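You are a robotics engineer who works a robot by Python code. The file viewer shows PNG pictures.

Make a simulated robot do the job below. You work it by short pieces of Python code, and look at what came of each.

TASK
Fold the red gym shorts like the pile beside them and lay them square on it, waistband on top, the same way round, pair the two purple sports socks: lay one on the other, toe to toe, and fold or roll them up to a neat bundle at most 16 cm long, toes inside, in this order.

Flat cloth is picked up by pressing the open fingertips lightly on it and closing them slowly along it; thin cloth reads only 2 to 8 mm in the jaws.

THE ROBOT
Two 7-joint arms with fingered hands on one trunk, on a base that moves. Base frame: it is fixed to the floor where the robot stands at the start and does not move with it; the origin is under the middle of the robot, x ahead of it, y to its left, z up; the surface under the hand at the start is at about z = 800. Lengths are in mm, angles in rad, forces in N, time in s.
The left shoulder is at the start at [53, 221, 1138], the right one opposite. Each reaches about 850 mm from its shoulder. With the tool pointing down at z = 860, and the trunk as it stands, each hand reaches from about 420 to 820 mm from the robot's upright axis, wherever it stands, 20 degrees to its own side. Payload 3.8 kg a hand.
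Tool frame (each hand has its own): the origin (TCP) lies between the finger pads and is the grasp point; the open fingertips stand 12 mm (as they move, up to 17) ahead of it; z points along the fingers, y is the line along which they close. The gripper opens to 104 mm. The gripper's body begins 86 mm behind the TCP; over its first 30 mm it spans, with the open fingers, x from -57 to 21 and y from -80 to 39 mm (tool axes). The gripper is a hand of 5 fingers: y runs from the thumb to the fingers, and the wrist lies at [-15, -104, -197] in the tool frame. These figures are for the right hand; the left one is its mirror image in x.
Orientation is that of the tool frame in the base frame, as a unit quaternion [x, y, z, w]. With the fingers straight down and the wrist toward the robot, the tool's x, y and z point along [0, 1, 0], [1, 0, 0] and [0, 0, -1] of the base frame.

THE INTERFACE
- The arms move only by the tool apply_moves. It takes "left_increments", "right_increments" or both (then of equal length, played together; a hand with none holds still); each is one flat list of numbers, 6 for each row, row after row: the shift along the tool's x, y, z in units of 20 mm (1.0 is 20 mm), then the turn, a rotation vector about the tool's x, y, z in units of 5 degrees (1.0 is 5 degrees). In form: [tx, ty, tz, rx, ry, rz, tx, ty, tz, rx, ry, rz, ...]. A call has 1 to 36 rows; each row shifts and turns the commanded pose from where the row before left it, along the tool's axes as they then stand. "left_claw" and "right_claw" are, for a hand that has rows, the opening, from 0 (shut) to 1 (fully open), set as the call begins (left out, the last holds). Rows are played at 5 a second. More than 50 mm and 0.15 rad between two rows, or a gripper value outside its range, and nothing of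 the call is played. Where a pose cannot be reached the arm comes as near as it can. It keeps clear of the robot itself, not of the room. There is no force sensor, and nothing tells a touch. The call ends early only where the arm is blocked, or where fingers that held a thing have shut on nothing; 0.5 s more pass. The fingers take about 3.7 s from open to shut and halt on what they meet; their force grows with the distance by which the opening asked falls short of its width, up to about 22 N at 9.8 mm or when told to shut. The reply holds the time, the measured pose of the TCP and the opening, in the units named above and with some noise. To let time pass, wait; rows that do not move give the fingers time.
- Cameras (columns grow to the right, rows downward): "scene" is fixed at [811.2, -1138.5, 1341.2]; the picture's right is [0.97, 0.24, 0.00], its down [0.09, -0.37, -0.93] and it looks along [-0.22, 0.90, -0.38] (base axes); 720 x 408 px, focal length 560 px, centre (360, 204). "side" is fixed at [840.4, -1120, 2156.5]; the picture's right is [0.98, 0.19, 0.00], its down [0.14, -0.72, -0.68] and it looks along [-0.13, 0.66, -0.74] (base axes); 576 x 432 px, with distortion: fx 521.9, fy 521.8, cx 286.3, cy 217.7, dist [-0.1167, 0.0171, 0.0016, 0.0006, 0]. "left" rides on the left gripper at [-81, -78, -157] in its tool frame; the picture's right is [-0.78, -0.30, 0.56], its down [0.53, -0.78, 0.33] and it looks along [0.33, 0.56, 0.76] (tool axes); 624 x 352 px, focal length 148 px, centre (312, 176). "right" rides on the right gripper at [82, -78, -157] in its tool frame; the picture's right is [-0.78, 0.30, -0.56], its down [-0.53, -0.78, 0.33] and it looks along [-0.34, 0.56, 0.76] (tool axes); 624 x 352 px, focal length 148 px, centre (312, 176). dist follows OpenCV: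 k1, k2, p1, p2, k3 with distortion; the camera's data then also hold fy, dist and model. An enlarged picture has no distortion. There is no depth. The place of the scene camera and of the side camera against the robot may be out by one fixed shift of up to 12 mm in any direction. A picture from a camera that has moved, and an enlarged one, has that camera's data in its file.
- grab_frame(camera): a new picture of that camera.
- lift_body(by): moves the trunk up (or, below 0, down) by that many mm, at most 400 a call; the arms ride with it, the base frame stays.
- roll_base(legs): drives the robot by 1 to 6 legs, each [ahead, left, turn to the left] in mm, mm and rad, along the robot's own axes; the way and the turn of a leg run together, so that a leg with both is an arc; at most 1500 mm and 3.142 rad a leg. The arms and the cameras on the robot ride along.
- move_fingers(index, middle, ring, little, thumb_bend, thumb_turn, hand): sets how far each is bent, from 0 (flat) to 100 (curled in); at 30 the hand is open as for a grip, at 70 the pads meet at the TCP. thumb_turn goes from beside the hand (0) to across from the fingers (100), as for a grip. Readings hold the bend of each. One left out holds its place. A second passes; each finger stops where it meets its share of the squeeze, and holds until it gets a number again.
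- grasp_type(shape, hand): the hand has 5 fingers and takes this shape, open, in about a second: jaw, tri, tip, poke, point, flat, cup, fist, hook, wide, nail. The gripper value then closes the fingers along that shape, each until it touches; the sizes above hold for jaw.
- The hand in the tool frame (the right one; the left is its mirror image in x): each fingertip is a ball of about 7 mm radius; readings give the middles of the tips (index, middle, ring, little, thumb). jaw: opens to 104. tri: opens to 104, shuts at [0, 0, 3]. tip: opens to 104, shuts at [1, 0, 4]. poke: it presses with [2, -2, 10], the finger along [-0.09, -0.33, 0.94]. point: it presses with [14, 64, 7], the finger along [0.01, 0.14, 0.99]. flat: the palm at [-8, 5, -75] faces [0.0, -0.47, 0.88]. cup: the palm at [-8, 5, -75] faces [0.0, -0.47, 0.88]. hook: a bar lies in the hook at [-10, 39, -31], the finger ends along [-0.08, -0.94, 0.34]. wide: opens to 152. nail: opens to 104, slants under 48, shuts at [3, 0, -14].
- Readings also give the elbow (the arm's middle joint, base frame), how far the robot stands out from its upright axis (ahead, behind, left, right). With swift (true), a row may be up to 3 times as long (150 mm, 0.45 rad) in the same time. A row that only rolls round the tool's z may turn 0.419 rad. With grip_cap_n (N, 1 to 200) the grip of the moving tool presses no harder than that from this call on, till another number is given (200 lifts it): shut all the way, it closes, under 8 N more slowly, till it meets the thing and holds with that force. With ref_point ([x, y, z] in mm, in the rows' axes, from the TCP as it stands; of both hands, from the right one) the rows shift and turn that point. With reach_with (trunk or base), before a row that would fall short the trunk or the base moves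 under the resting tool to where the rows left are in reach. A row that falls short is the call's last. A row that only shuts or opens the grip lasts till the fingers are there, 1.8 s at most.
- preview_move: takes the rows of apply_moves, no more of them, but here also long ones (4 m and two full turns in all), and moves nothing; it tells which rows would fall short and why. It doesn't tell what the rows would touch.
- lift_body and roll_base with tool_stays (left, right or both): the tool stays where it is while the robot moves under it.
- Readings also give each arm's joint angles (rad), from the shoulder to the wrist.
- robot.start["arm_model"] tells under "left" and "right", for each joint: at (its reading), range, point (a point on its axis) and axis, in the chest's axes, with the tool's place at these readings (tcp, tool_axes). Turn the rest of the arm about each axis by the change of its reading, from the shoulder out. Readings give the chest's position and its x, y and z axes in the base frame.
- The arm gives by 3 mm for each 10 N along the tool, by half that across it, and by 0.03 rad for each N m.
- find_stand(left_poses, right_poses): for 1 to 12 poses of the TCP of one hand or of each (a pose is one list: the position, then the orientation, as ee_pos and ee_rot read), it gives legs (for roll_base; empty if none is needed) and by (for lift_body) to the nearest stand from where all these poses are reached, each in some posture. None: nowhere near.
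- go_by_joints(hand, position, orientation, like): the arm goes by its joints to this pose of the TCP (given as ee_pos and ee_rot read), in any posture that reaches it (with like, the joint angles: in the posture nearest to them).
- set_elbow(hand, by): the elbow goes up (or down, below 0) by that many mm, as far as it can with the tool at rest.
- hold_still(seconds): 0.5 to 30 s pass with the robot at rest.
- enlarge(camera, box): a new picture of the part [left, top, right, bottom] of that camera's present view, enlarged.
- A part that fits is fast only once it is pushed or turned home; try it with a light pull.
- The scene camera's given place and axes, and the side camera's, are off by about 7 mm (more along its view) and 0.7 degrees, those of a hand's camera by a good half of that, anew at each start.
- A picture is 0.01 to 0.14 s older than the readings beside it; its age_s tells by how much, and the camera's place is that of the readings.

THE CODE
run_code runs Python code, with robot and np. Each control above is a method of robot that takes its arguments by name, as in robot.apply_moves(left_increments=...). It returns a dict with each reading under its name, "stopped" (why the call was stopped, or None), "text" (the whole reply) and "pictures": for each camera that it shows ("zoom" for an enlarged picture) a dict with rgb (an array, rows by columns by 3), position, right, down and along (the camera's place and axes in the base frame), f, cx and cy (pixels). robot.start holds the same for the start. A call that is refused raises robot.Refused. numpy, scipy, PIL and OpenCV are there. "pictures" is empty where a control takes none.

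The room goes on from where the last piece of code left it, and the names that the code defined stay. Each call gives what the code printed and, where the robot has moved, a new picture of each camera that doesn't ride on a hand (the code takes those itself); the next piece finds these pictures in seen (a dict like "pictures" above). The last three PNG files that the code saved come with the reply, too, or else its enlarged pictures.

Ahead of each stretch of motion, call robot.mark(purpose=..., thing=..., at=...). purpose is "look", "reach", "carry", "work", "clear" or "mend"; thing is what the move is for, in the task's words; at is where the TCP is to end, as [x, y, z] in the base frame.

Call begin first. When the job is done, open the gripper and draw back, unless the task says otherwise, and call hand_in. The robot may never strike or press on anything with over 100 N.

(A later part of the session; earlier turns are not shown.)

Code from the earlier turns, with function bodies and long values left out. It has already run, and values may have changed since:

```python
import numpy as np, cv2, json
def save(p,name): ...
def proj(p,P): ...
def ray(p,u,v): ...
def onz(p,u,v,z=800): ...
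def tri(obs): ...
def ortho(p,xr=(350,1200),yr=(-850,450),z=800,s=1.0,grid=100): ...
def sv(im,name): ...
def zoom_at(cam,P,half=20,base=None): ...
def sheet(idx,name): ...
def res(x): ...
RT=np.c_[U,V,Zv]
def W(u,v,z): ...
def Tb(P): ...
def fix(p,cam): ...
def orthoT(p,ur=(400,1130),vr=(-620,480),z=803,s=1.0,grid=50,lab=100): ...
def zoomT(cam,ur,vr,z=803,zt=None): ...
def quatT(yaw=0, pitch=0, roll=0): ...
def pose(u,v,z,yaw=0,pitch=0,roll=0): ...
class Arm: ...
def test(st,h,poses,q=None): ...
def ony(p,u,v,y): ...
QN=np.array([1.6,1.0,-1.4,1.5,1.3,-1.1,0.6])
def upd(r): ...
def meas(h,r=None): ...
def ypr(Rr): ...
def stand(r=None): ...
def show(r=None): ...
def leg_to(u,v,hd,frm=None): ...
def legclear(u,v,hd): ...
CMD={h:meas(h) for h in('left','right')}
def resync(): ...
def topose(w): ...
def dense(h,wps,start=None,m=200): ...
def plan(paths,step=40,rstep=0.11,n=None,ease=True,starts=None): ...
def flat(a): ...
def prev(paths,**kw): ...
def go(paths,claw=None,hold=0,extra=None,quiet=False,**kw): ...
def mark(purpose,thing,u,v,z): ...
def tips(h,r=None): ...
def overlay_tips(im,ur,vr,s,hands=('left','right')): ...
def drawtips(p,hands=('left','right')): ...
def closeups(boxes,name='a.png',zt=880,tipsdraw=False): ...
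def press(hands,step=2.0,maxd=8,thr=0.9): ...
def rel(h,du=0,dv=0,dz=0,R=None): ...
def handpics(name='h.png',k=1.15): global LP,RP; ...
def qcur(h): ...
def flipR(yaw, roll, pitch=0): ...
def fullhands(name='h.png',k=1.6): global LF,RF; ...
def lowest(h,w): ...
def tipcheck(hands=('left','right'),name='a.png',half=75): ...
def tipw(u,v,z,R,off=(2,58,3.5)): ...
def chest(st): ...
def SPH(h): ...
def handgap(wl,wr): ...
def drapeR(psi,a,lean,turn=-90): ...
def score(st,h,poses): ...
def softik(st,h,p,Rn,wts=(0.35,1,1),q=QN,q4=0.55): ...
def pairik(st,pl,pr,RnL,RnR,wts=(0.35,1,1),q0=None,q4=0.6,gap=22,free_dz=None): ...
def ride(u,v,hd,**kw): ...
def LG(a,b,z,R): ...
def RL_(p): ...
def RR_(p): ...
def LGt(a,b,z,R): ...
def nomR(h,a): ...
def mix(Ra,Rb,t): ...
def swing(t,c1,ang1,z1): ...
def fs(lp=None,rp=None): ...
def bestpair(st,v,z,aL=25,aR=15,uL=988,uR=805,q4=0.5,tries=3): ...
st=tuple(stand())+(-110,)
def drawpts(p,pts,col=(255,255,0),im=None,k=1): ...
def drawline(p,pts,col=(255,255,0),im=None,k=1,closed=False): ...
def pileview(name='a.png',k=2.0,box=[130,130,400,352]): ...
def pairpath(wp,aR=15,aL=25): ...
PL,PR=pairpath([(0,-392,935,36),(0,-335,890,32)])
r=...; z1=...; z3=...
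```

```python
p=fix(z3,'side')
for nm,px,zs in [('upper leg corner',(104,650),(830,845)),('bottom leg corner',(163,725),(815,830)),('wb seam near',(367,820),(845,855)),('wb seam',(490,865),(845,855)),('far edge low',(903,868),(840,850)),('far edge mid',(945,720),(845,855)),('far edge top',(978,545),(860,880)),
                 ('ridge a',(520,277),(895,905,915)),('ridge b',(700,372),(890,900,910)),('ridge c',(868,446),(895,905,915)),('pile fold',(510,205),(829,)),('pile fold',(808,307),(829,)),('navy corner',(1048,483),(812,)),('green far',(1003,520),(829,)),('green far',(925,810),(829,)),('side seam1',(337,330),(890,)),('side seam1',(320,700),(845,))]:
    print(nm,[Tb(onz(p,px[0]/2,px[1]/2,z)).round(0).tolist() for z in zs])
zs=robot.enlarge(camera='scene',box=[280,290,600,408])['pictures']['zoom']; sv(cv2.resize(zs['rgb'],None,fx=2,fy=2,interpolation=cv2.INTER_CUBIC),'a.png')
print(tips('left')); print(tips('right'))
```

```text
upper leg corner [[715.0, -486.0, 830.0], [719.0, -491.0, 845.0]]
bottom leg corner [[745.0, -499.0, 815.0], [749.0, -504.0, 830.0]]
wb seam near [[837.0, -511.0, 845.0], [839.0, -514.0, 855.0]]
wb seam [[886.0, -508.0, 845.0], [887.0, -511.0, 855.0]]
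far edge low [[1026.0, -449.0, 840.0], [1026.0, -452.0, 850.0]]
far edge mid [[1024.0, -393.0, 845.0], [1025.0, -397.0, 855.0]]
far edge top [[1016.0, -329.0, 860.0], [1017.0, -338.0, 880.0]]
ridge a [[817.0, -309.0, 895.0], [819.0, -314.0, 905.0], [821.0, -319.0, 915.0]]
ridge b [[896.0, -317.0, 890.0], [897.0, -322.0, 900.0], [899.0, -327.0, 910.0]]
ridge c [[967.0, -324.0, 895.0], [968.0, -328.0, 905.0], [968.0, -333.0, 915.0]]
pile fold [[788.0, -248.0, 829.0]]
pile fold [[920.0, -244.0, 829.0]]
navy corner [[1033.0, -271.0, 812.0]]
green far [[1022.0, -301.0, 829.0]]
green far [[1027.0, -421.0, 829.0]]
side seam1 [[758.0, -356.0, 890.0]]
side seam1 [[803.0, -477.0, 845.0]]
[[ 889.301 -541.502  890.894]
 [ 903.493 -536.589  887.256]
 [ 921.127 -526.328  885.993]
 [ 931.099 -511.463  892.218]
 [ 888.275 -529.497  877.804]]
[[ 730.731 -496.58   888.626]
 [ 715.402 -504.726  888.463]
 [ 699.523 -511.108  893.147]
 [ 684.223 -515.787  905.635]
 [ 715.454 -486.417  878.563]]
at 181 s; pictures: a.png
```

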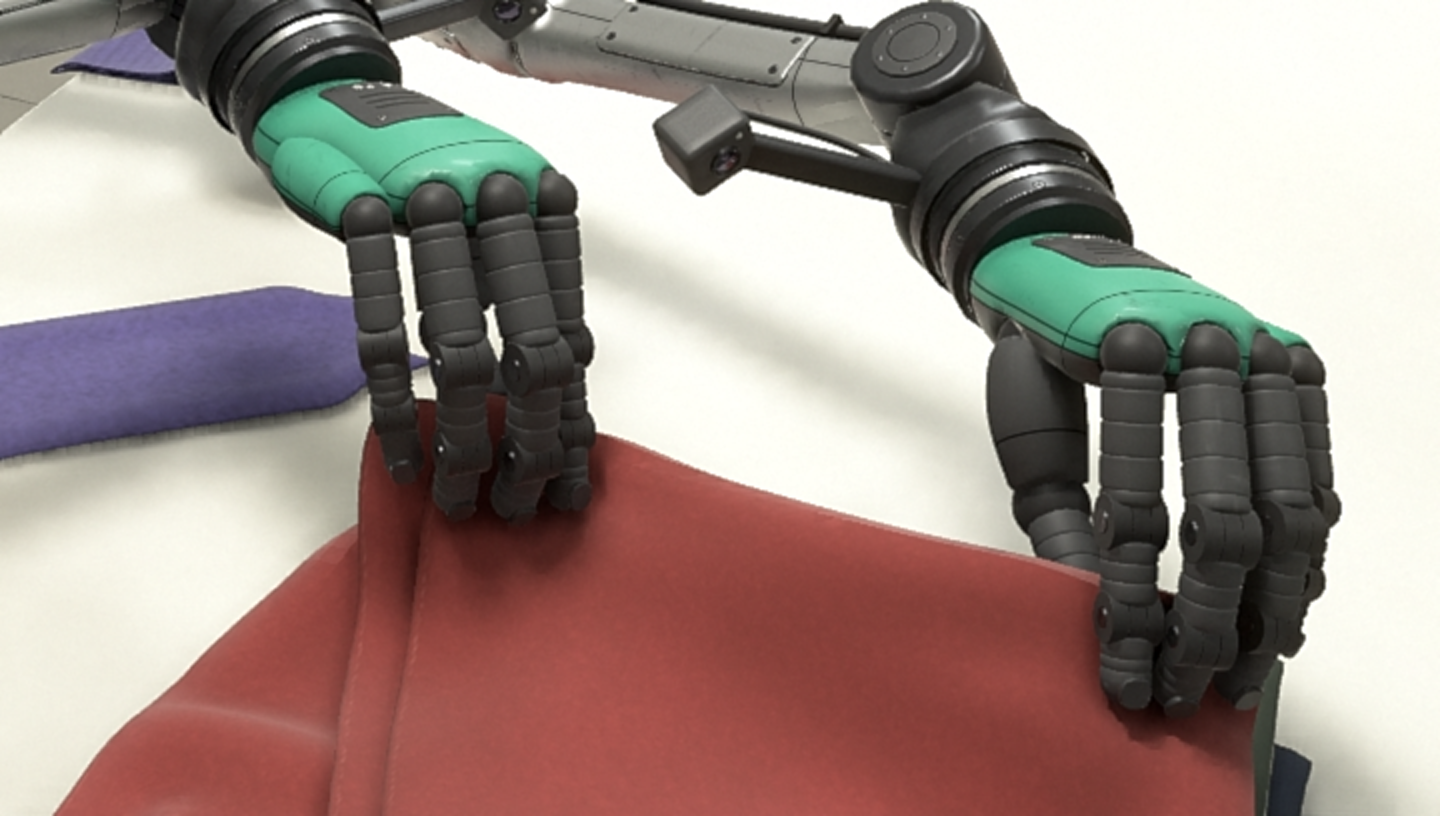

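```python
def pp2(pl,pr,aL=25,aR=30,q4=0.5):
    best=None
    for k in range(3):
        q0=np.r_[QN,QN]+np.random.RandomState(k).randn(14)*0.25*(k>0)
        a=pairik(st,W(*pl),W(*pr),CMD['left'][1],CMD['right'][1],wts=(0.8,1,0.8),q4=q4,q0=q0)
        if best is None or a['cost']<best['cost']: best=a
    print('cost %.1f e %.1f gap %.0f'%(best['cost'],best['e'],best['gap']),best['dl'].round(0),best['dr'].round(0),best['x'][:14].round(2))
    return tuple(pl)+(best['RL'],),tuple(pr)+(best['RR'],)
e1=pp2((989,-305,868),(802,-304,861)); e2=pp2((989,-286,859),(802,-286,851))
for h,w in zip(('left','right'),e2): print(h,lowest(h,w),(RT.T@w[3].as_matrix()).round(2).T.tolist())
r=prev({'left':[e1[0],e2[0]],'right':[e1[1],e2[1]]},step=10,rstep=0.05)
# the way out
o=pp2((989,-225,872),(802,-228,864))
r=prev({'left':[e1[0],e2[0],o[0]],'right':[e1[1],e2[1],o[1]]},step=20,rstep=0.08)
```

```text
cost 0.0 e 0.0 gap 44 [-1. -1.  2.] [ 2. -1.  5.] [ 1.72  0.72 -1.6   0.86  0.12  0.48  1.58  1.61 -0.3  -1.47  1.12 -0.04 -1.64  1.44]
cost 0.0 e 0.1 gap 53 [-0. -0.  0.] [ 4. -1.  9.] [ 1.75  0.72 -1.69  0.79  0.18  0.58  1.57  1.68 -0.3  -1.57  1.13  0.09 -1.59  1.53]
left {'cam': 898, 'little': 858, 'knuck': 902, 'body': 855, 'wrist': 871, 'ring': 852} [[0.8, 0.57, -0.2], [0.52, -0.48, 0.71], [0.31, -0.67, -0.68]]
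right {'cam': 896, 'little': 862, 'knuck': 911, 'body': 881, 'wrist': 902, 'ring': 851} [[0.45, 0.89, -0.07], [0.73, -0.32, 0.6], [0.51, -0.32, -0.8]]
9 rows: every row is in reach
left fingertips at the last pose, as now bent (base frame): [[902.0, -492.0, 859.0], [916.0, -486.0, 856.0], [933.0, -476.0, 854.0], [944.0, -461.0, 860.0], [900.0, -479.0, 846.0]]
right fingertips at the last pose, as now bent (base frame): [[738.0, -448.0, 850.0], [724.0, -459.0, 849.0], [709.0, -468.0, 852.0], [695.0, -476.0, 864.0], [721.0, -441.0, 840.0]]
cost 0.1 e 0.0 gap 64 [ 0. -0.  1.] [ 9. -3. 21.] [ 1.85  0.82 -1.87  0.81  0.33  0.67  1.53  1.71 -0.3  -1.57  1.19  0.13 -1.42  1.56]
9 rows: every row is in reach
left fingertips at the last pose, as now bent (base frame): [[915.0, -432.0, 872.0], [929.0, -426.0, 869.0], [946.0, -416.0, 867.0], [956.0, -401.0, 873.0], [913.0, -419.0, 859.0]]
right fingertips at the last pose, as now bent (base frame): [[750.0, -389.0, 864.0], [739.0, -402.0, 862.0], [726.0, -415.0, 863.0], [713.0, -426.0, 873.0], [732.0, -384.0, 854.0]]
at 181 s; pictures: scene, side
```

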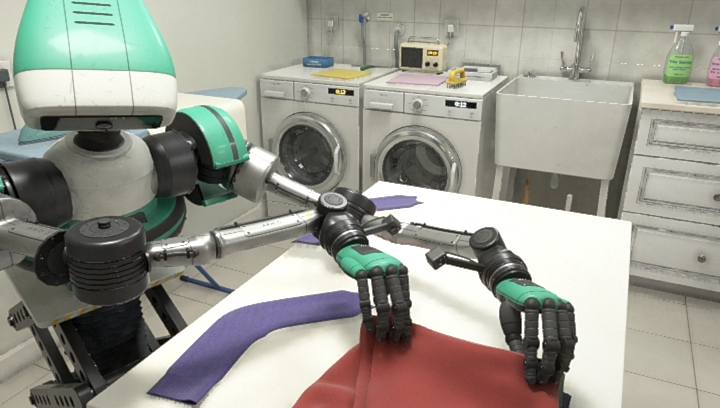

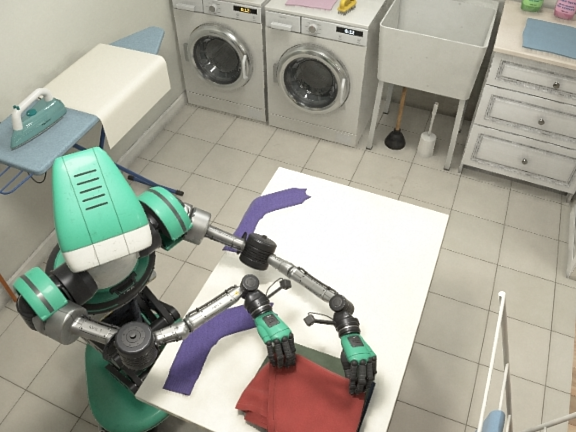

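```python
mark('carry','red gym shorts',989,-286,859)
r=go({'left':[e1[0],e2[0]],'right':[e1[1],e2[1]]},step=10,rstep=0.05)
z1=pileview(box=[130,130,440,352]); fullhands('h.png')
z3=robot.enlarge(camera='side',box=[220,320,390,432])['pictures']['zoom']; sv(cv2.resize(z3['rgb'],None,fx=2,fy=2,interpolation=cv2.INTER_CUBIC),'b.png')
```

```text
left n 9 at [ 986.7 -286.3  859.4] err [-2.3 -0.3  0.4] rot err [-0.2 -0.   0.1] w 0.0 bend [71.0, 71.0, 71.0, 72.0, 63.0, 100.0] trunk 349.0
right n 9 at [ 804.7 -290.3  853.9] err [ 2.7 -4.3  2.9] rot err [-0.4 -0.6 -0.7] w 0.0 bend [64.0, 71.0, 72.0, 72.0, 67.0, 100.0] trunk 349.0
at 184 s; pictures: scene, side, a.png, h.png, b.png
```

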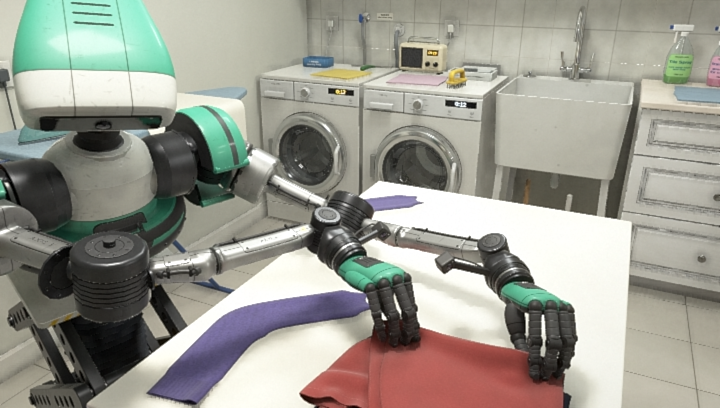

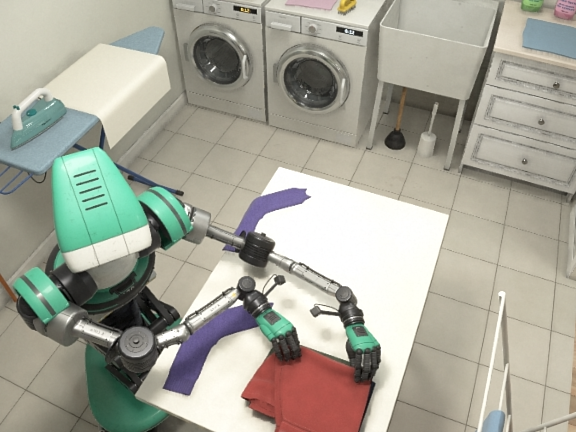

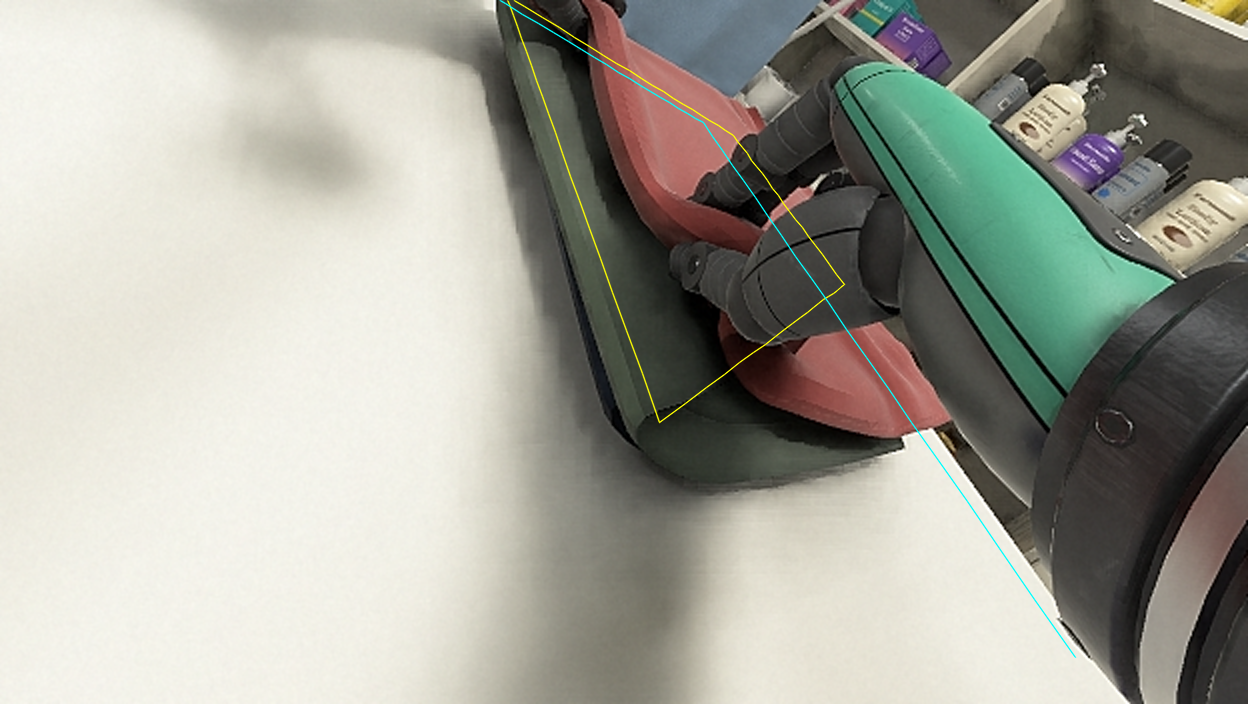

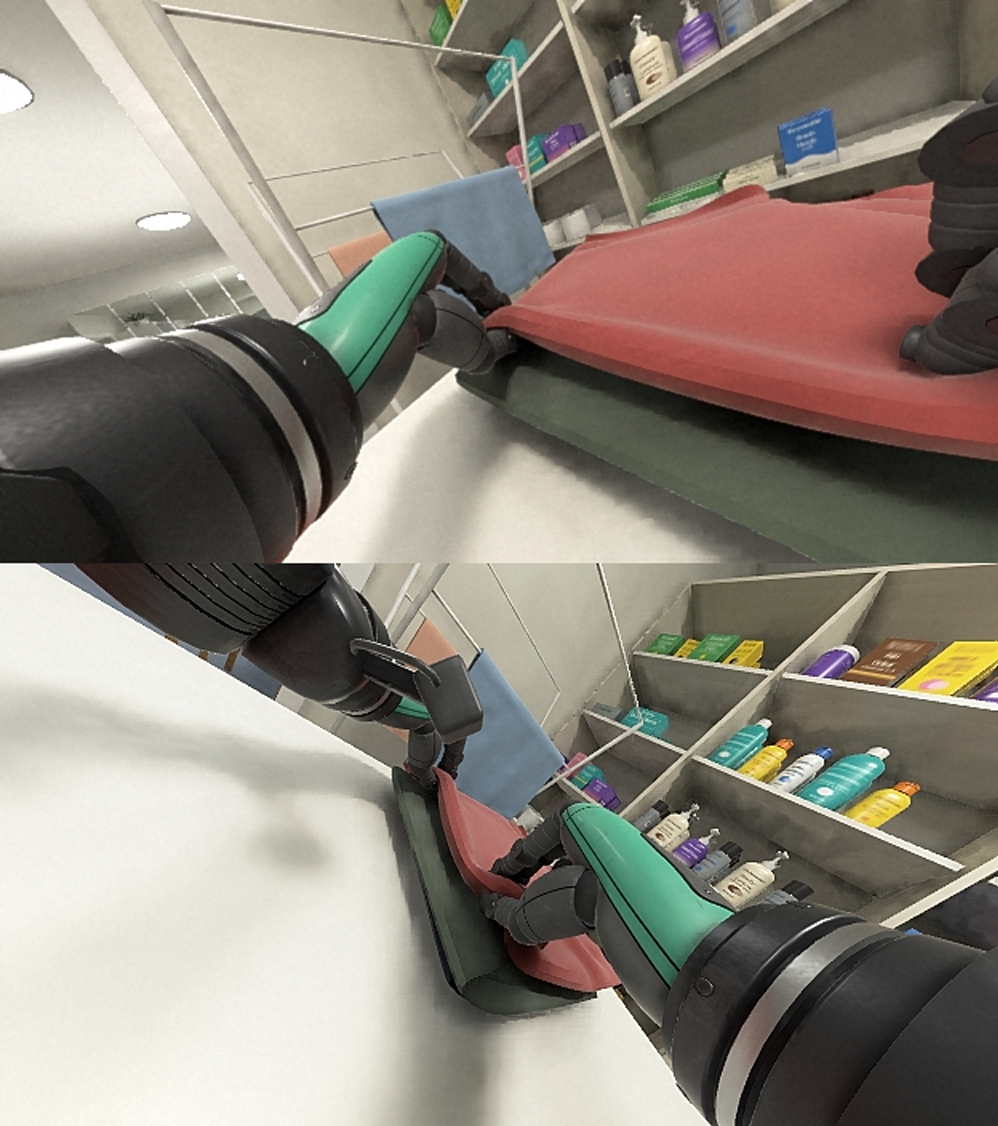

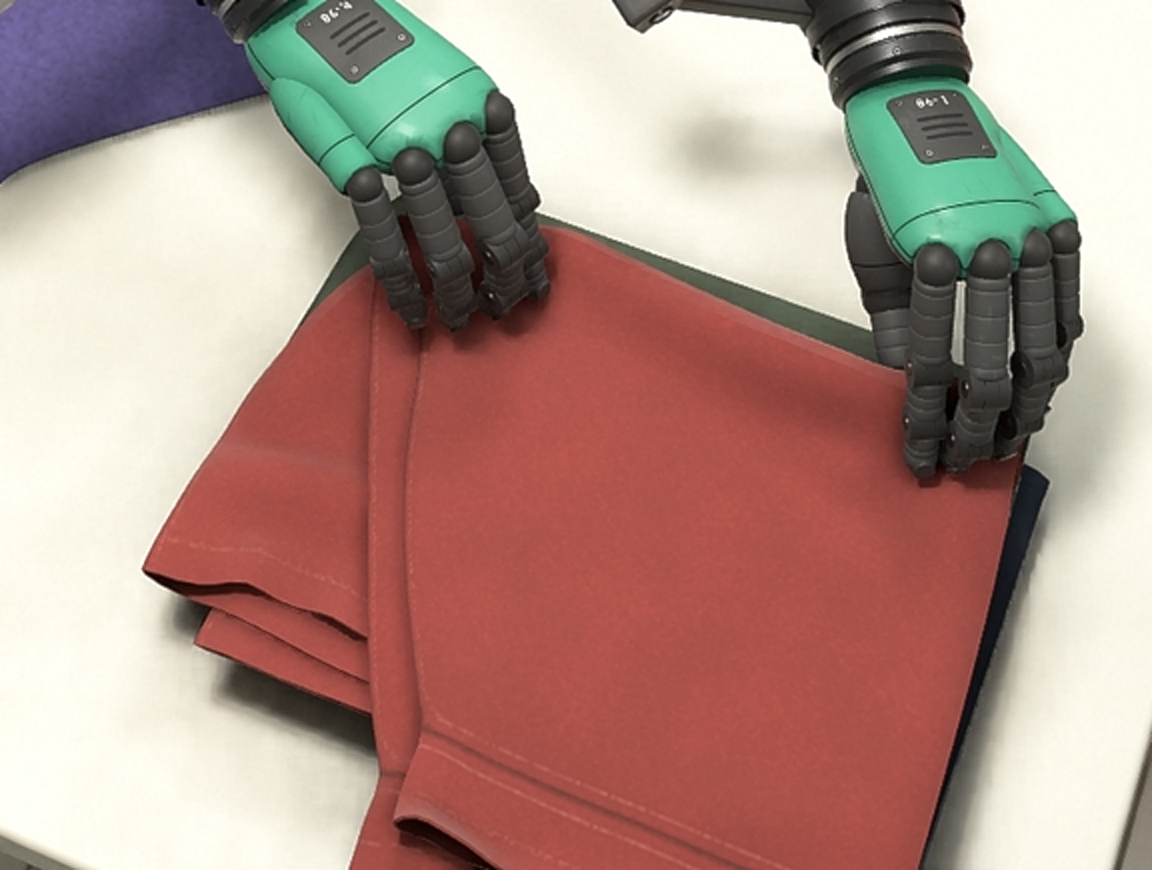

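```python
p=fix(z3,'side')
for nm,px,zs in [('upper leg corner',(143,570),(835,845)),('bottom leg corner',(194,645),(822,830)),('wb seam near',(425,735),(845,855)),('wb seam',(730,865),(845,)),('wb end top',(397,822),(850,858)),('wb low layer',(380,775),(840,)),('far edge low',(920,868),(845,)),('far edge mid',(975,640),(845,)),('far edge top',(1020,465),(850,860)),
                 ('ridge a',(560,224),(855,865)),('ridge b',(720,297),(845,855)),('ridge c',(890,368),(850,860)),('pile fold',(545,212),(829,)),('pile fold',(868,332),(829,))]:
    print(nm,[Tb(onz(p,px[0]/2,px[1]/2,z)).round(0).tolist() for z in zs])
zs=robot.enlarge(camera='scene',box=[280,290,600,408])['pictures']['zoom']; sv(cv2.resize(zs['rgb'],None,fx=2,fy=2,interpolation=cv2.INTER_CUBIC),'a.png')
zb=robot.enlarge(camera='left',box=[270,100,624,300])['pictures']['zoom']; im=cv2.resize(np.clip(zb['rgb']*1.2,0,255).astype(np.uint8),None,fx=2,fy=2,interpolation=cv2.INTER_CUBIC)
drawline(zb,[(1021,-250,829),(1021,-520,829),(828,-520,829),(745,-250,829)],im=im,k=2,closed=True); sv(im,'b.png')
```

```text
upper leg corner [[716.0, -454.0, 835.0], [718.0, -457.0, 845.0]]
bottom leg corner [[744.0, -468.0, 822.0], [746.0, -471.0, 830.0]]
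wb seam near [[845.0, -474.0, 845.0], [847.0, -477.0, 855.0]]
wb seam [[967.0, -474.0, 845.0]]
wb end top [[849.0, -509.0, 850.0], [850.0, -511.0, 858.0]]
wb low layer [[834.0, -492.0, 840.0]]
far edge low [[1032.0, -448.0, 845.0]]
far edge mid [[1026.0, -359.0, 845.0]]
far edge top [[1022.0, -287.0, 850.0], [1022.0, -292.0, 860.0]]
ridge a [[816.0, -261.0, 855.0], [818.0, -266.0, 865.0]]
ridge b [[887.0, -262.0, 845.0], [888.0, -267.0, 855.0]]
ridge c [[962.0, -267.0, 850.0], [962.0, -272.0, 860.0]]
pile fold [[803.0, -245.0, 829.0]]
pile fold [[947.0, -245.0, 829.0]]
at 184 s; pictures: a.png, b.png
```

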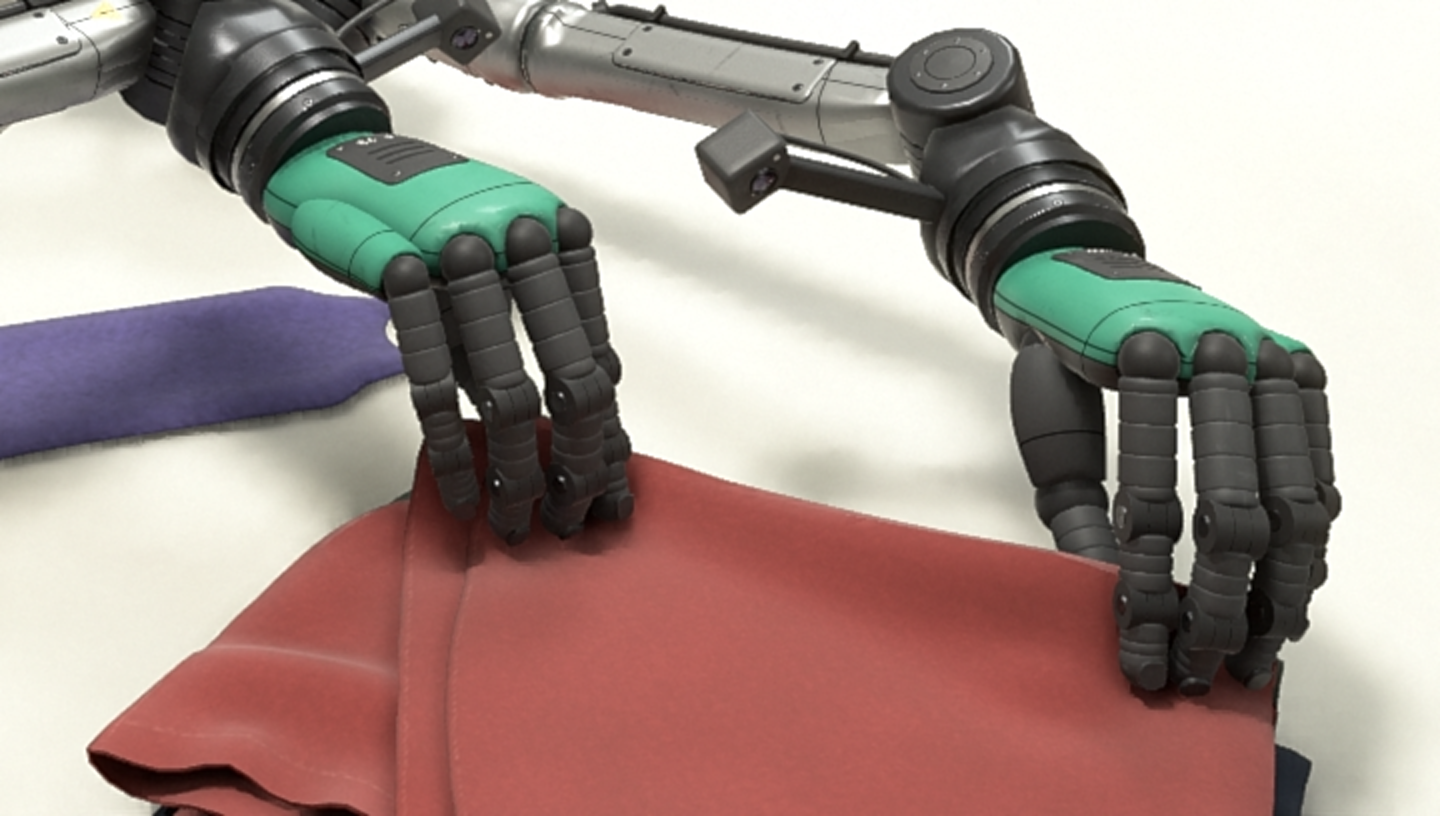

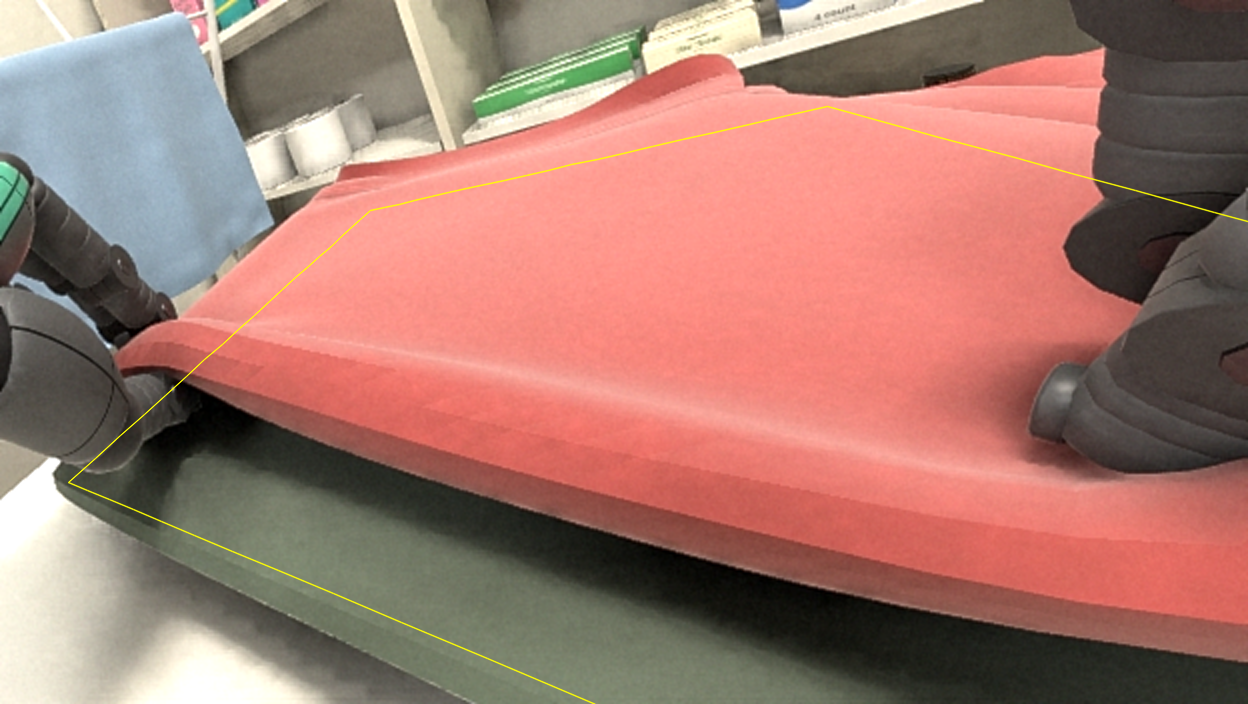

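```python
mark('carry','red gym shorts',989,-280,860)
go({'left':[rel('left',0,6,1)],'right':[rel('right',0,7,4)]},n=2,ease=False)
def yv(h,Rr=None): return (RT.T@(Rr or CMD[h][1]).as_matrix())[:,1]
P={}
for h,oo in zip(('left','right'),o):
    y=yv(h); p0=Tb(CMD[h][0]); R0=CMD[h][1]; R1=oo[3]
    P[h]=[tuple(p0+y*11+[0,2,1])+(R0,), tuple(p0+y*23+[0,25,3])+(mix(R0,R1,0.4),), tuple(p0+yv(h,R1)*23+[0,65,10])+(R1,)]
r=prev(P,n=14,ease=False)
```

```text
left n 2 at [ 987.6 -280.4  860.5] err [-1.4 -0.4  0.5] rot err [-0.2  0.  -0.1] w 0.0 bend [71.0, 71.0, 71.0, 72.0, 63.0, 100.0] trunk 349.0
right n 2 at [ 805.2 -282.8  856.4] err [ 3.2 -3.8  1.4] rot err [-0.3 -0.5 -0.7] w 0.0 bend [64.0, 71.0, 72.0, 72.0, 67.0, 100.0] trunk 349.0
14 rows: every row is in reach
left fingertips at the last pose, as now bent (base frame): [[926.0, -436.0, 886.0], [940.0, -430.0, 884.0], [957.0, -419.0, 881.0], [968.0, -405.0, 888.0], [924.0, -423.0, 873.0]]
right fingertips at the last pose, as now bent (base frame): [[770.0, -384.0, 878.0], [759.0, -397.0, 876.0], [745.0, -410.0, 877.0], [732.0, -421.0, 887.0], [753.0, -378.0, 868.0]]
at 185 s; pictures: scene, side
```

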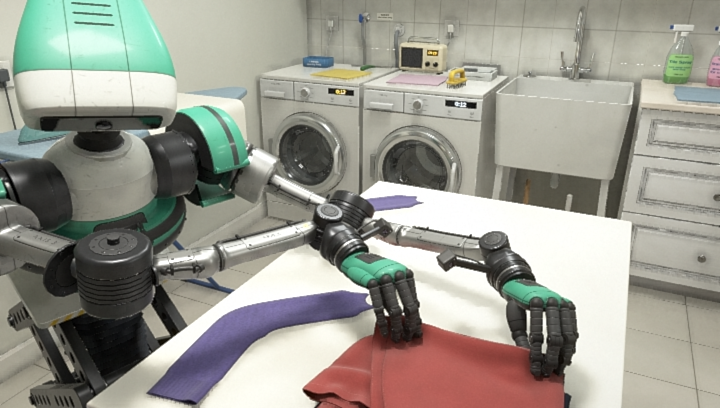

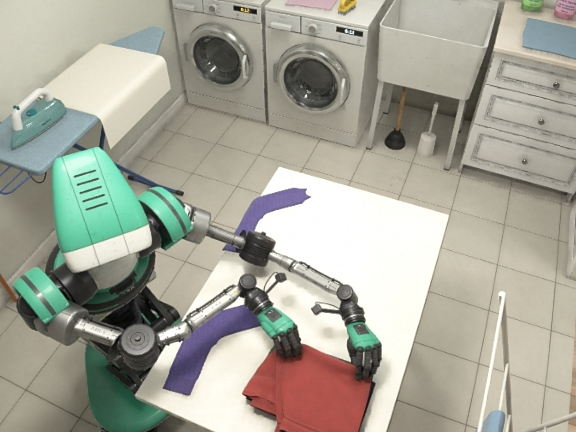

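```python
def gos(segs,claw=None,extra=None,dry=False):
    """segs: list of (paths, kw) played as one call; a hand left out of a segment holds still"""
    hands=[h for h in('left','right') if any(h in s[0] for s in segs)]
    cur={h:CMD[h] for h in hands}; rows={h:[] for h in hands}
    for paths,kw in segs:
        if not paths or all(v is None for v in paths.values()):
            for h in hands: rows[h].append(np.zeros((kw['n'],6)))
            continue
        pl=plan(paths,starts=cur,**kw); n=len(next(iter(pl.values()))[0])
        for h in hands:
            if h in pl: rows[h].append(pl[h][0]); cur[h]=pl[h][1]
            else: rows[h].append(np.zeros((n,6)))
    rows={h:np.vstack(v) for h,v in rows.items()}; n=len(next(iter(rows.values())))
    if dry:
        r=robot.preview_move(**{h+'_increments':flat(v[:36]) for h,v in rows.items()}); print(n,'rows:',r['text'][:900]); return r
    for i in range(0,n,36):
        a={h+'_increments':flat(v[i:i+36]) for h,v in rows.items()}
        if i==0:
            for h,c in (claw or {}).items(): a[h+'_claw']=float(c)
        a.update(extra or {})
        r=upd(robot.apply_moves(**a))
        if r.get('stopped'): print('STOPPED',r['stopped']); break
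    for h in hands:
        CMD[h]=cur[h]; p,Rr=meas(h)
        print(h,'n',n,'at',Tb(p).round(1),'err',Tb(p-cur[h][0]).round(1),'rot err',np.degrees((Rr*cur[h][1].inv()).as_rotvec()@RT).round(1),'w',r[h+'_gripper_width'],'bend',r[h+'_bend'],'trunk',r['trunk travel left (down, up)'][1])
    return r
segs=[({h:[P[h][0]] for h in P},dict(n=4,ease=False)),({h:[P[h][1]] for h in P},dict(n=4,ease=False)),({h:[P[h][2]] for h in P},dict(n=4,ease=False))]
r=gos(segs,dry=True)
if 'every row' in r['text']:
    mark('clear','red gym shorts',*P['left'][2][:3])
    r=gos(segs,claw={'left':0.45,'right':0.45})
    fullhands('h.png')
    z3=robot.enlarge(camera='side',box=[220,320,390,432])['pictures']['zoom']; sv(cv2.resize(z3['rgb'],None,fx=2,fy=2,interpolation=cv2.INTER_CUBIC),'b.png')
    zs=robot.enlarge(camera='scene',box=[280,290,600,408])['pictures']['zoom']; sv(cv2.resize(zs['rgb'],None,fx=2,fy=2,interpolation=cv2.INTER_CUBIC),'a.png')
```

```text
12 rows: every row is in reach
left fingertips at the last pose, as now bent (base frame): [[926.0, -435.0, 886.0], [940.0, -430.0, 883.0], [957.0, -419.0, 881.0], [968.0, -405.0, 888.0], [924.0, -423.0, 873.0]]
right fingertips at the last pose, as now bent (base frame): [[769.0, -384.0, 878.0], [758.0, -397.0, 876.0], [745.0, -410.0, 877.0], [732.0, -421.0, 887.0], [752.0, -378.0, 869.0]]
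left n 12 at [1000.7 -226.2  885.9] err [-0.4 -0.3 -0.4] rot err [-0.3  0.1  0.1] w 47.8 bend [52.0, 52.0, 52.0, 52.0, 53.0, 100.0] trunk 349.0
right n 12 at [ 820.2 -219.5  878.3] err [ 0.3 -0.4 -0.3] rot err [-0.   0.4 -0.2] w 47.5 bend [52.0, 52.0, 52.0, 52.0, 51.0, 100.0] trunk 349.0
at 188 s; pictures: scene, side, h.png, b.png, a.png
```

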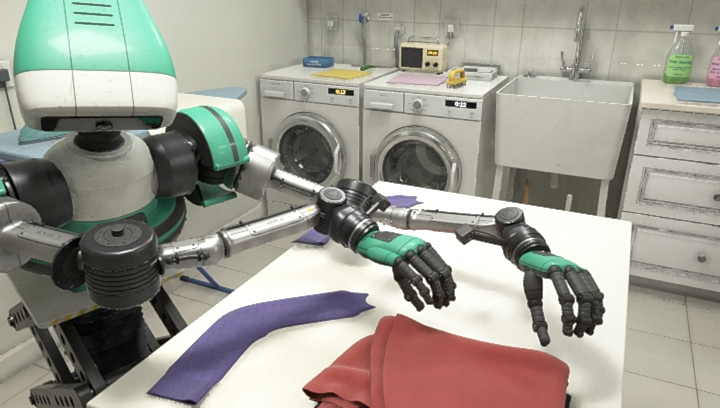

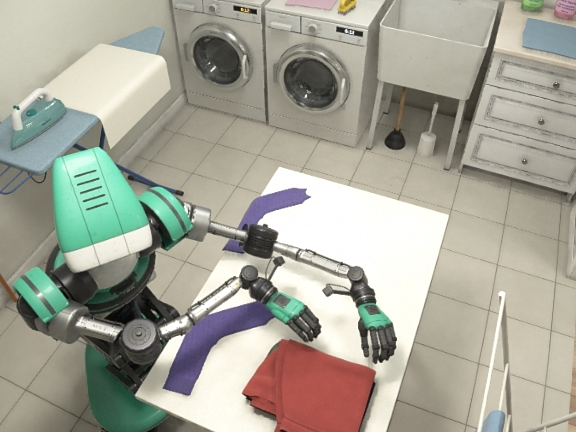

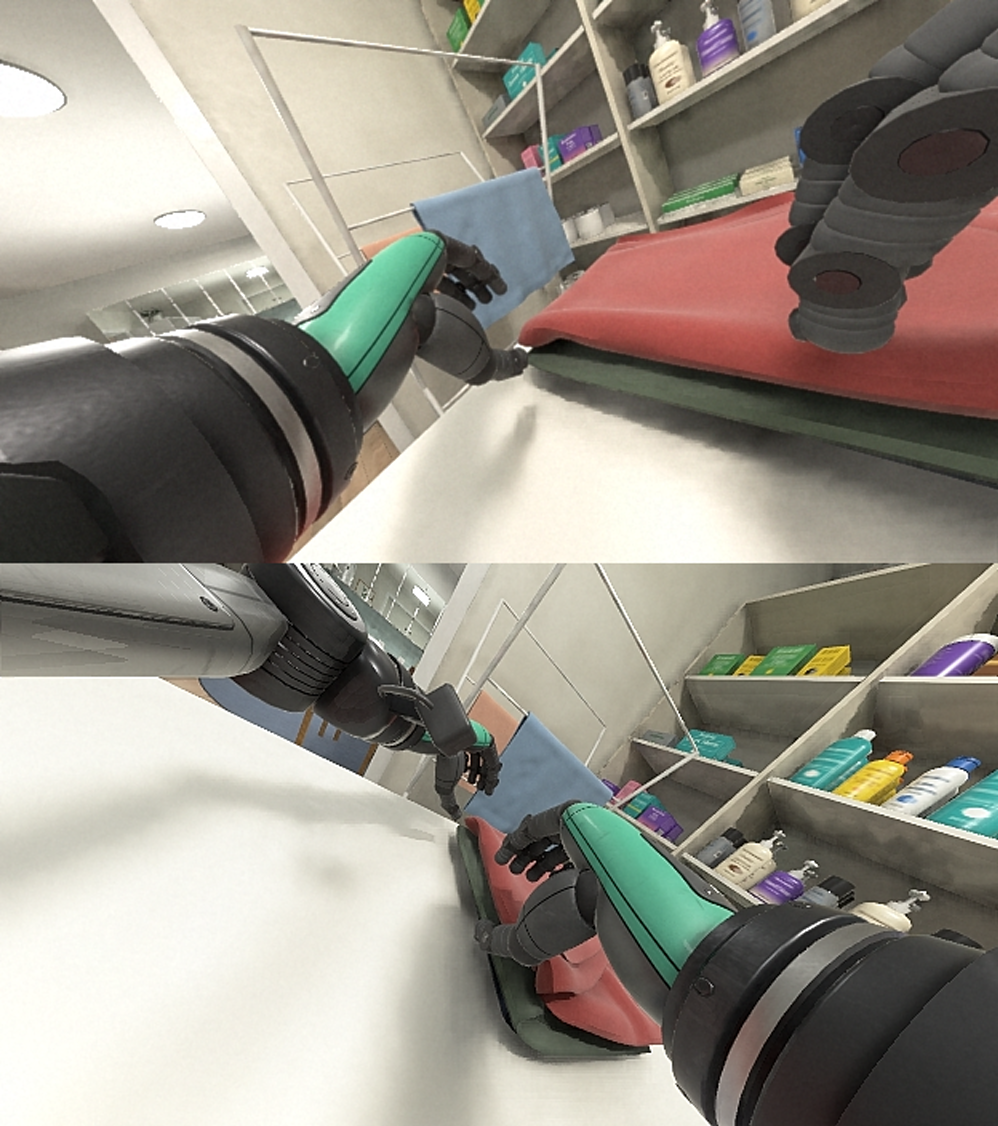

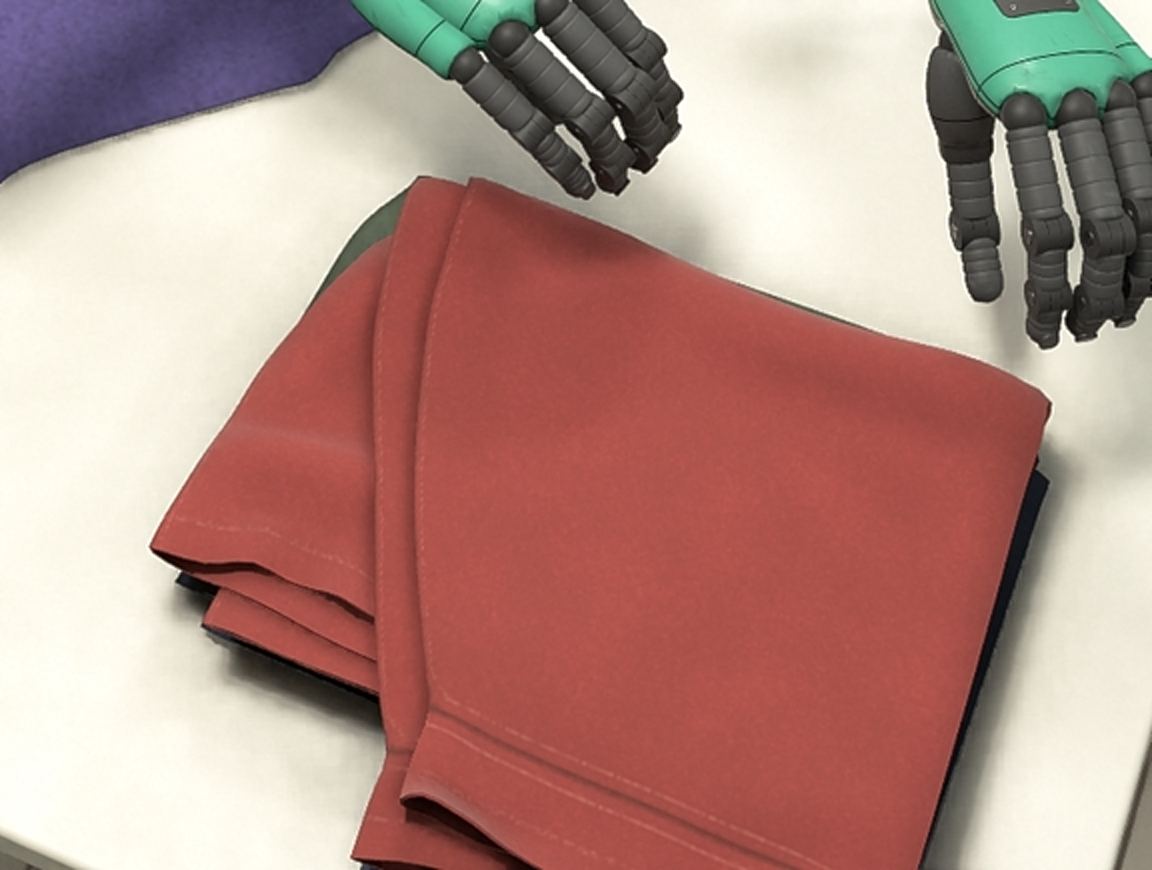

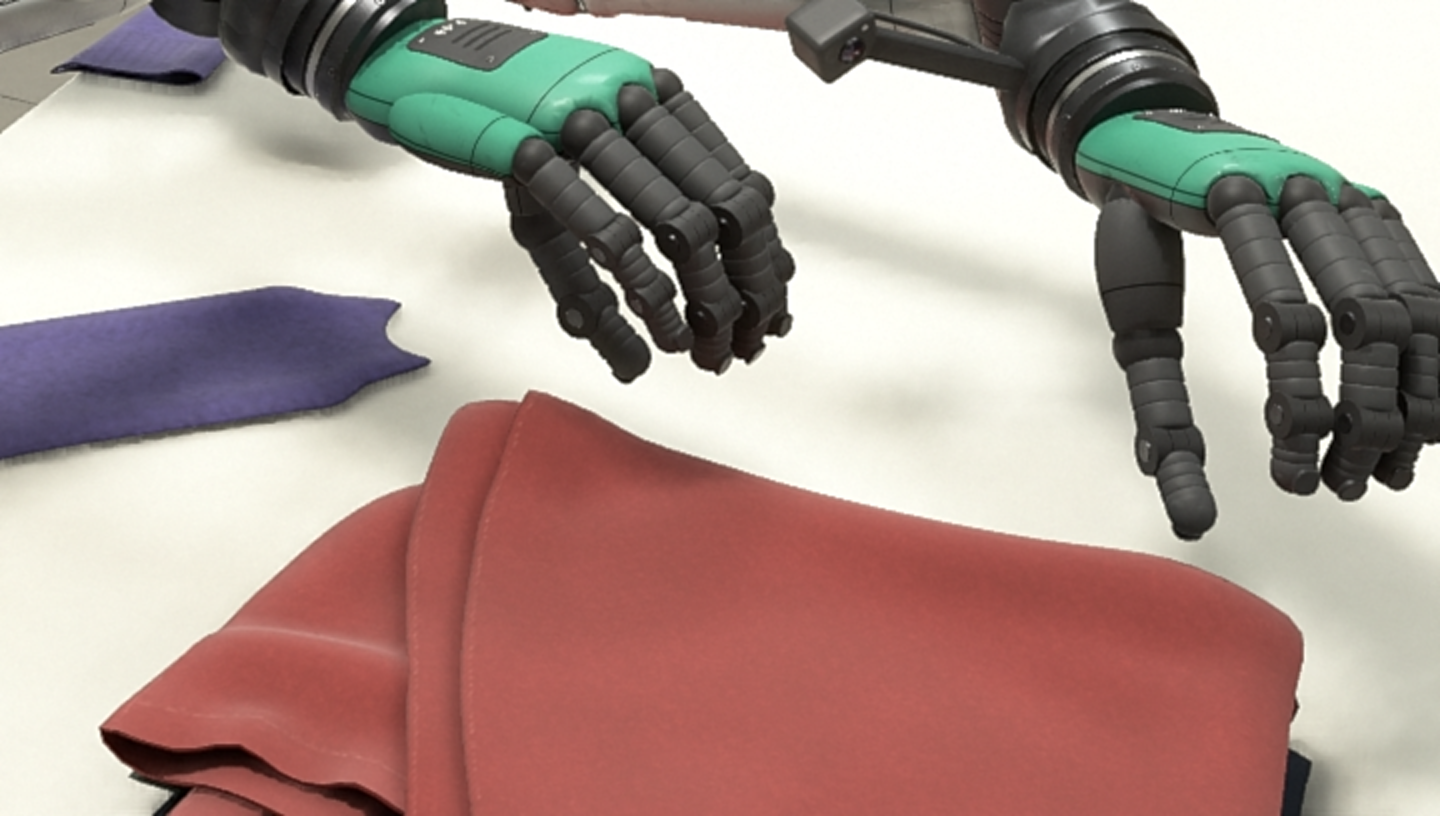

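```python
p=fix(z3,'side'); q=fix(zs,'scene')
for nm,a,b in [('near corner top',(472,177),(530,391)),('near corner low',(420,177),(465,403)),('far corner',(1050,402),(1302,632)),('upper leg corner',(151,546),(101,730)),('leg bump',(228,432),(225,628)),('navy corner',(1048,483),(1311,763)),('navy hem',(175,580),(132,777))]:
    X,e=tri([(p,a[0]/2,a[1]/2),(q,b[0]/2,b[1]/2)]); print(nm,Tb(X).round(1),np.round(e,1))
za=robot.enlarge(camera='right',box=[280,200,440,330])['pictures']['zoom']; sv(cv2.resize(np.clip(za['rgb']*1.3,0,255).astype(np.uint8),None,fx=2,fy=2,interpolation=cv2.INTER_CUBIC),'a.png')
zb=robot.enlarge(camera='left',box=[300,130,624,320])['pictures']['zoom']; sv(cv2.resize(np.clip(zb['rgb']*1.2,0,255).astype(np.uint8),None,fx=2,fy=2,interpolation=cv2.INTER_CUBIC),'b.png')
```

```text
near corner top [ 775.6 -260.9  865.7] [0.3 0.3]
near corner low [ 753.6 -264.8  857.1] [0.3 0.3]
far corner [1025.2 -255.1  847.1] [0. 0.]
upper leg corner [ 717.1 -447.   844.5] [0.1 0.1]
leg bump [ 726.2 -391.9  844.4] [1.8 1.8]
navy corner [1033.8 -272.4  814.2] [0.3 0.3]
navy hem [ 730.2 -452.9  837.1] [0.4 0.4]
at 188 s; pictures: a.png, b.png
```

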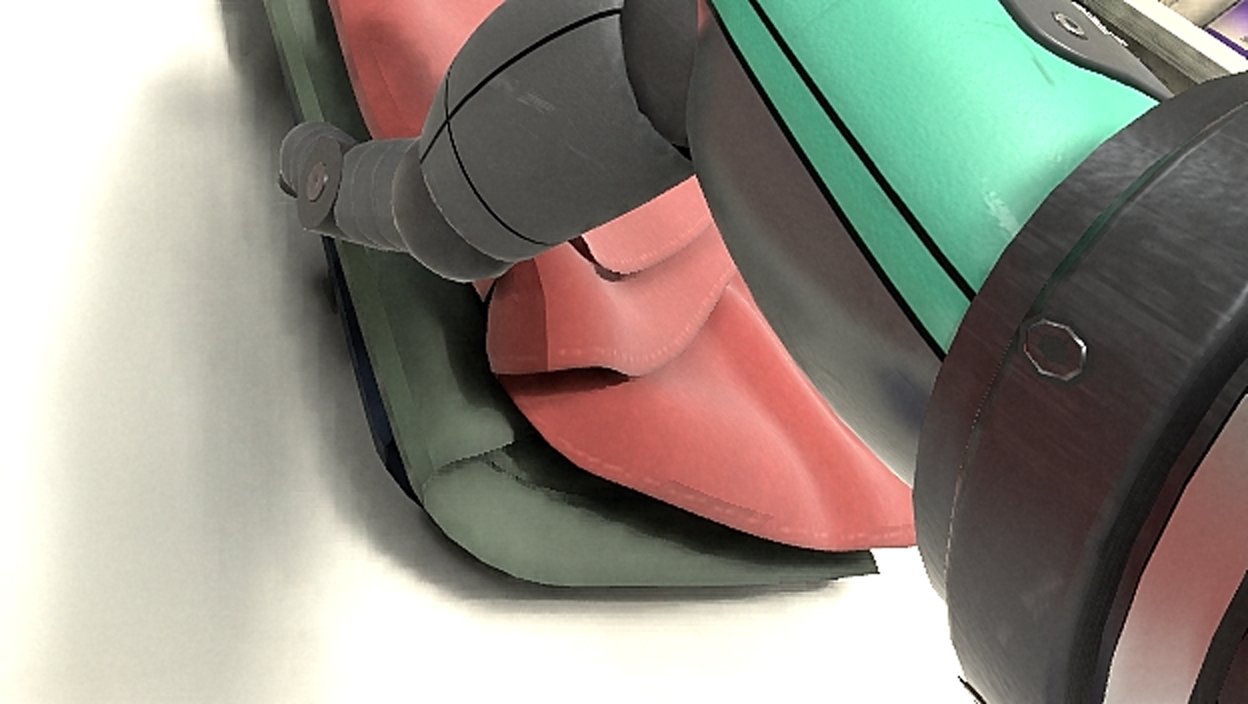

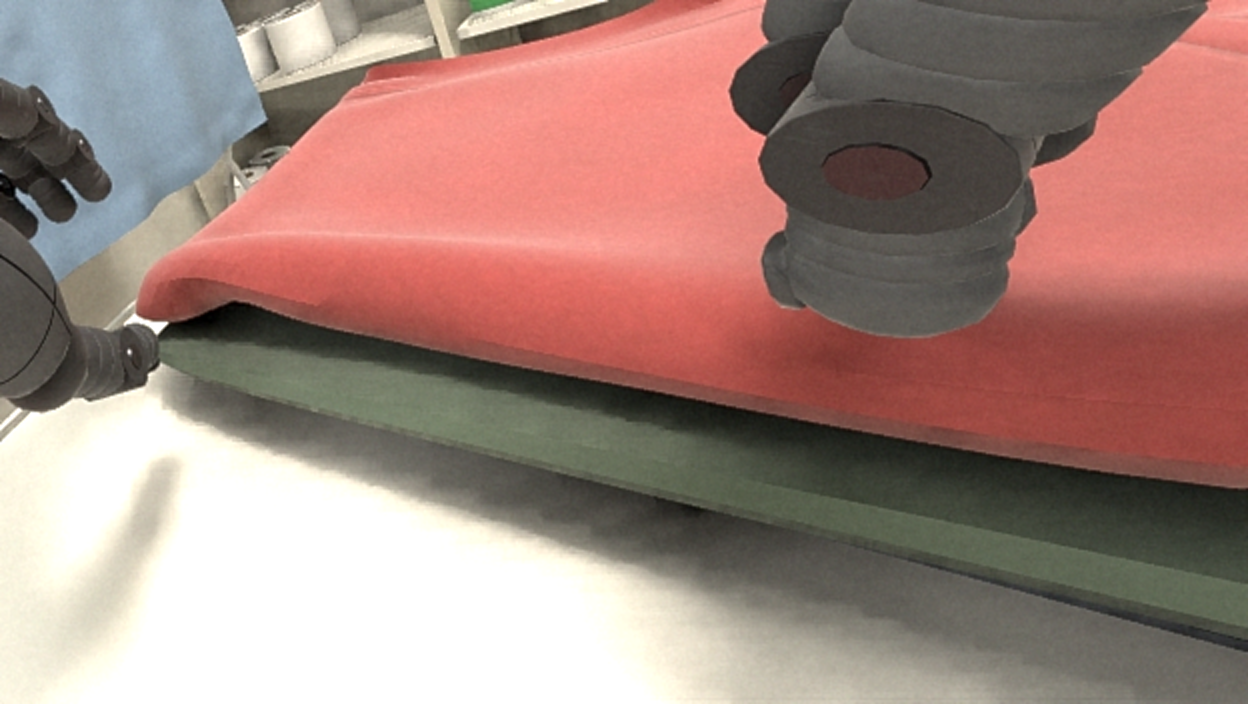

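```python
pa=zoomT('scene',(440,740),(-540,-100),803); pb=zoomT('side',(440,740),(-540,-100),803)
A=orthoT(pa,(420,760),(-560,-80),804,2.0,50,50); B=orthoT(pb,(420,760),(-560,-80),804,2.0,50,50)
sv(np.vstack([A,B]),'a.png')
pc=zoomT('side',(400,680),(-40,400),803); pd=zoomT('scene',(400,680),(-40,400),803)
A=orthoT(pc,(380,700),(-60,420),804,2.0,50,50); B=orthoT(pd,(380,700),(-60,420),804,2.0,50,50)
sv(np.vstack([A,B]),'b.png')
sv(cv2.resize(pa['rgb'],None,fx=2,fy=2,interpolation=cv2.INTER_CUBIC),'c.png')
for h in('left','right'): print(h,Tb(tips(h)).round(0).tolist() if False else [Tb(t).round(0).tolist() for t in tips(h)])
```

```text
left [[1013.0, -247.0, 907.0], [1026.0, -237.0, 904.0], [1039.0, -224.0, 902.0], [1048.0, -208.0, 909.0], [985.0, -213.0, 861.0]]
right [[848.0, -222.0, 894.0], [844.0, -237.0, 893.0], [838.0, -254.0, 895.0], [828.0, -267.0, 907.0], [798.0, -213.0, 858.0]]
at 188 s; pictures: a.png, b.png, c.png
```

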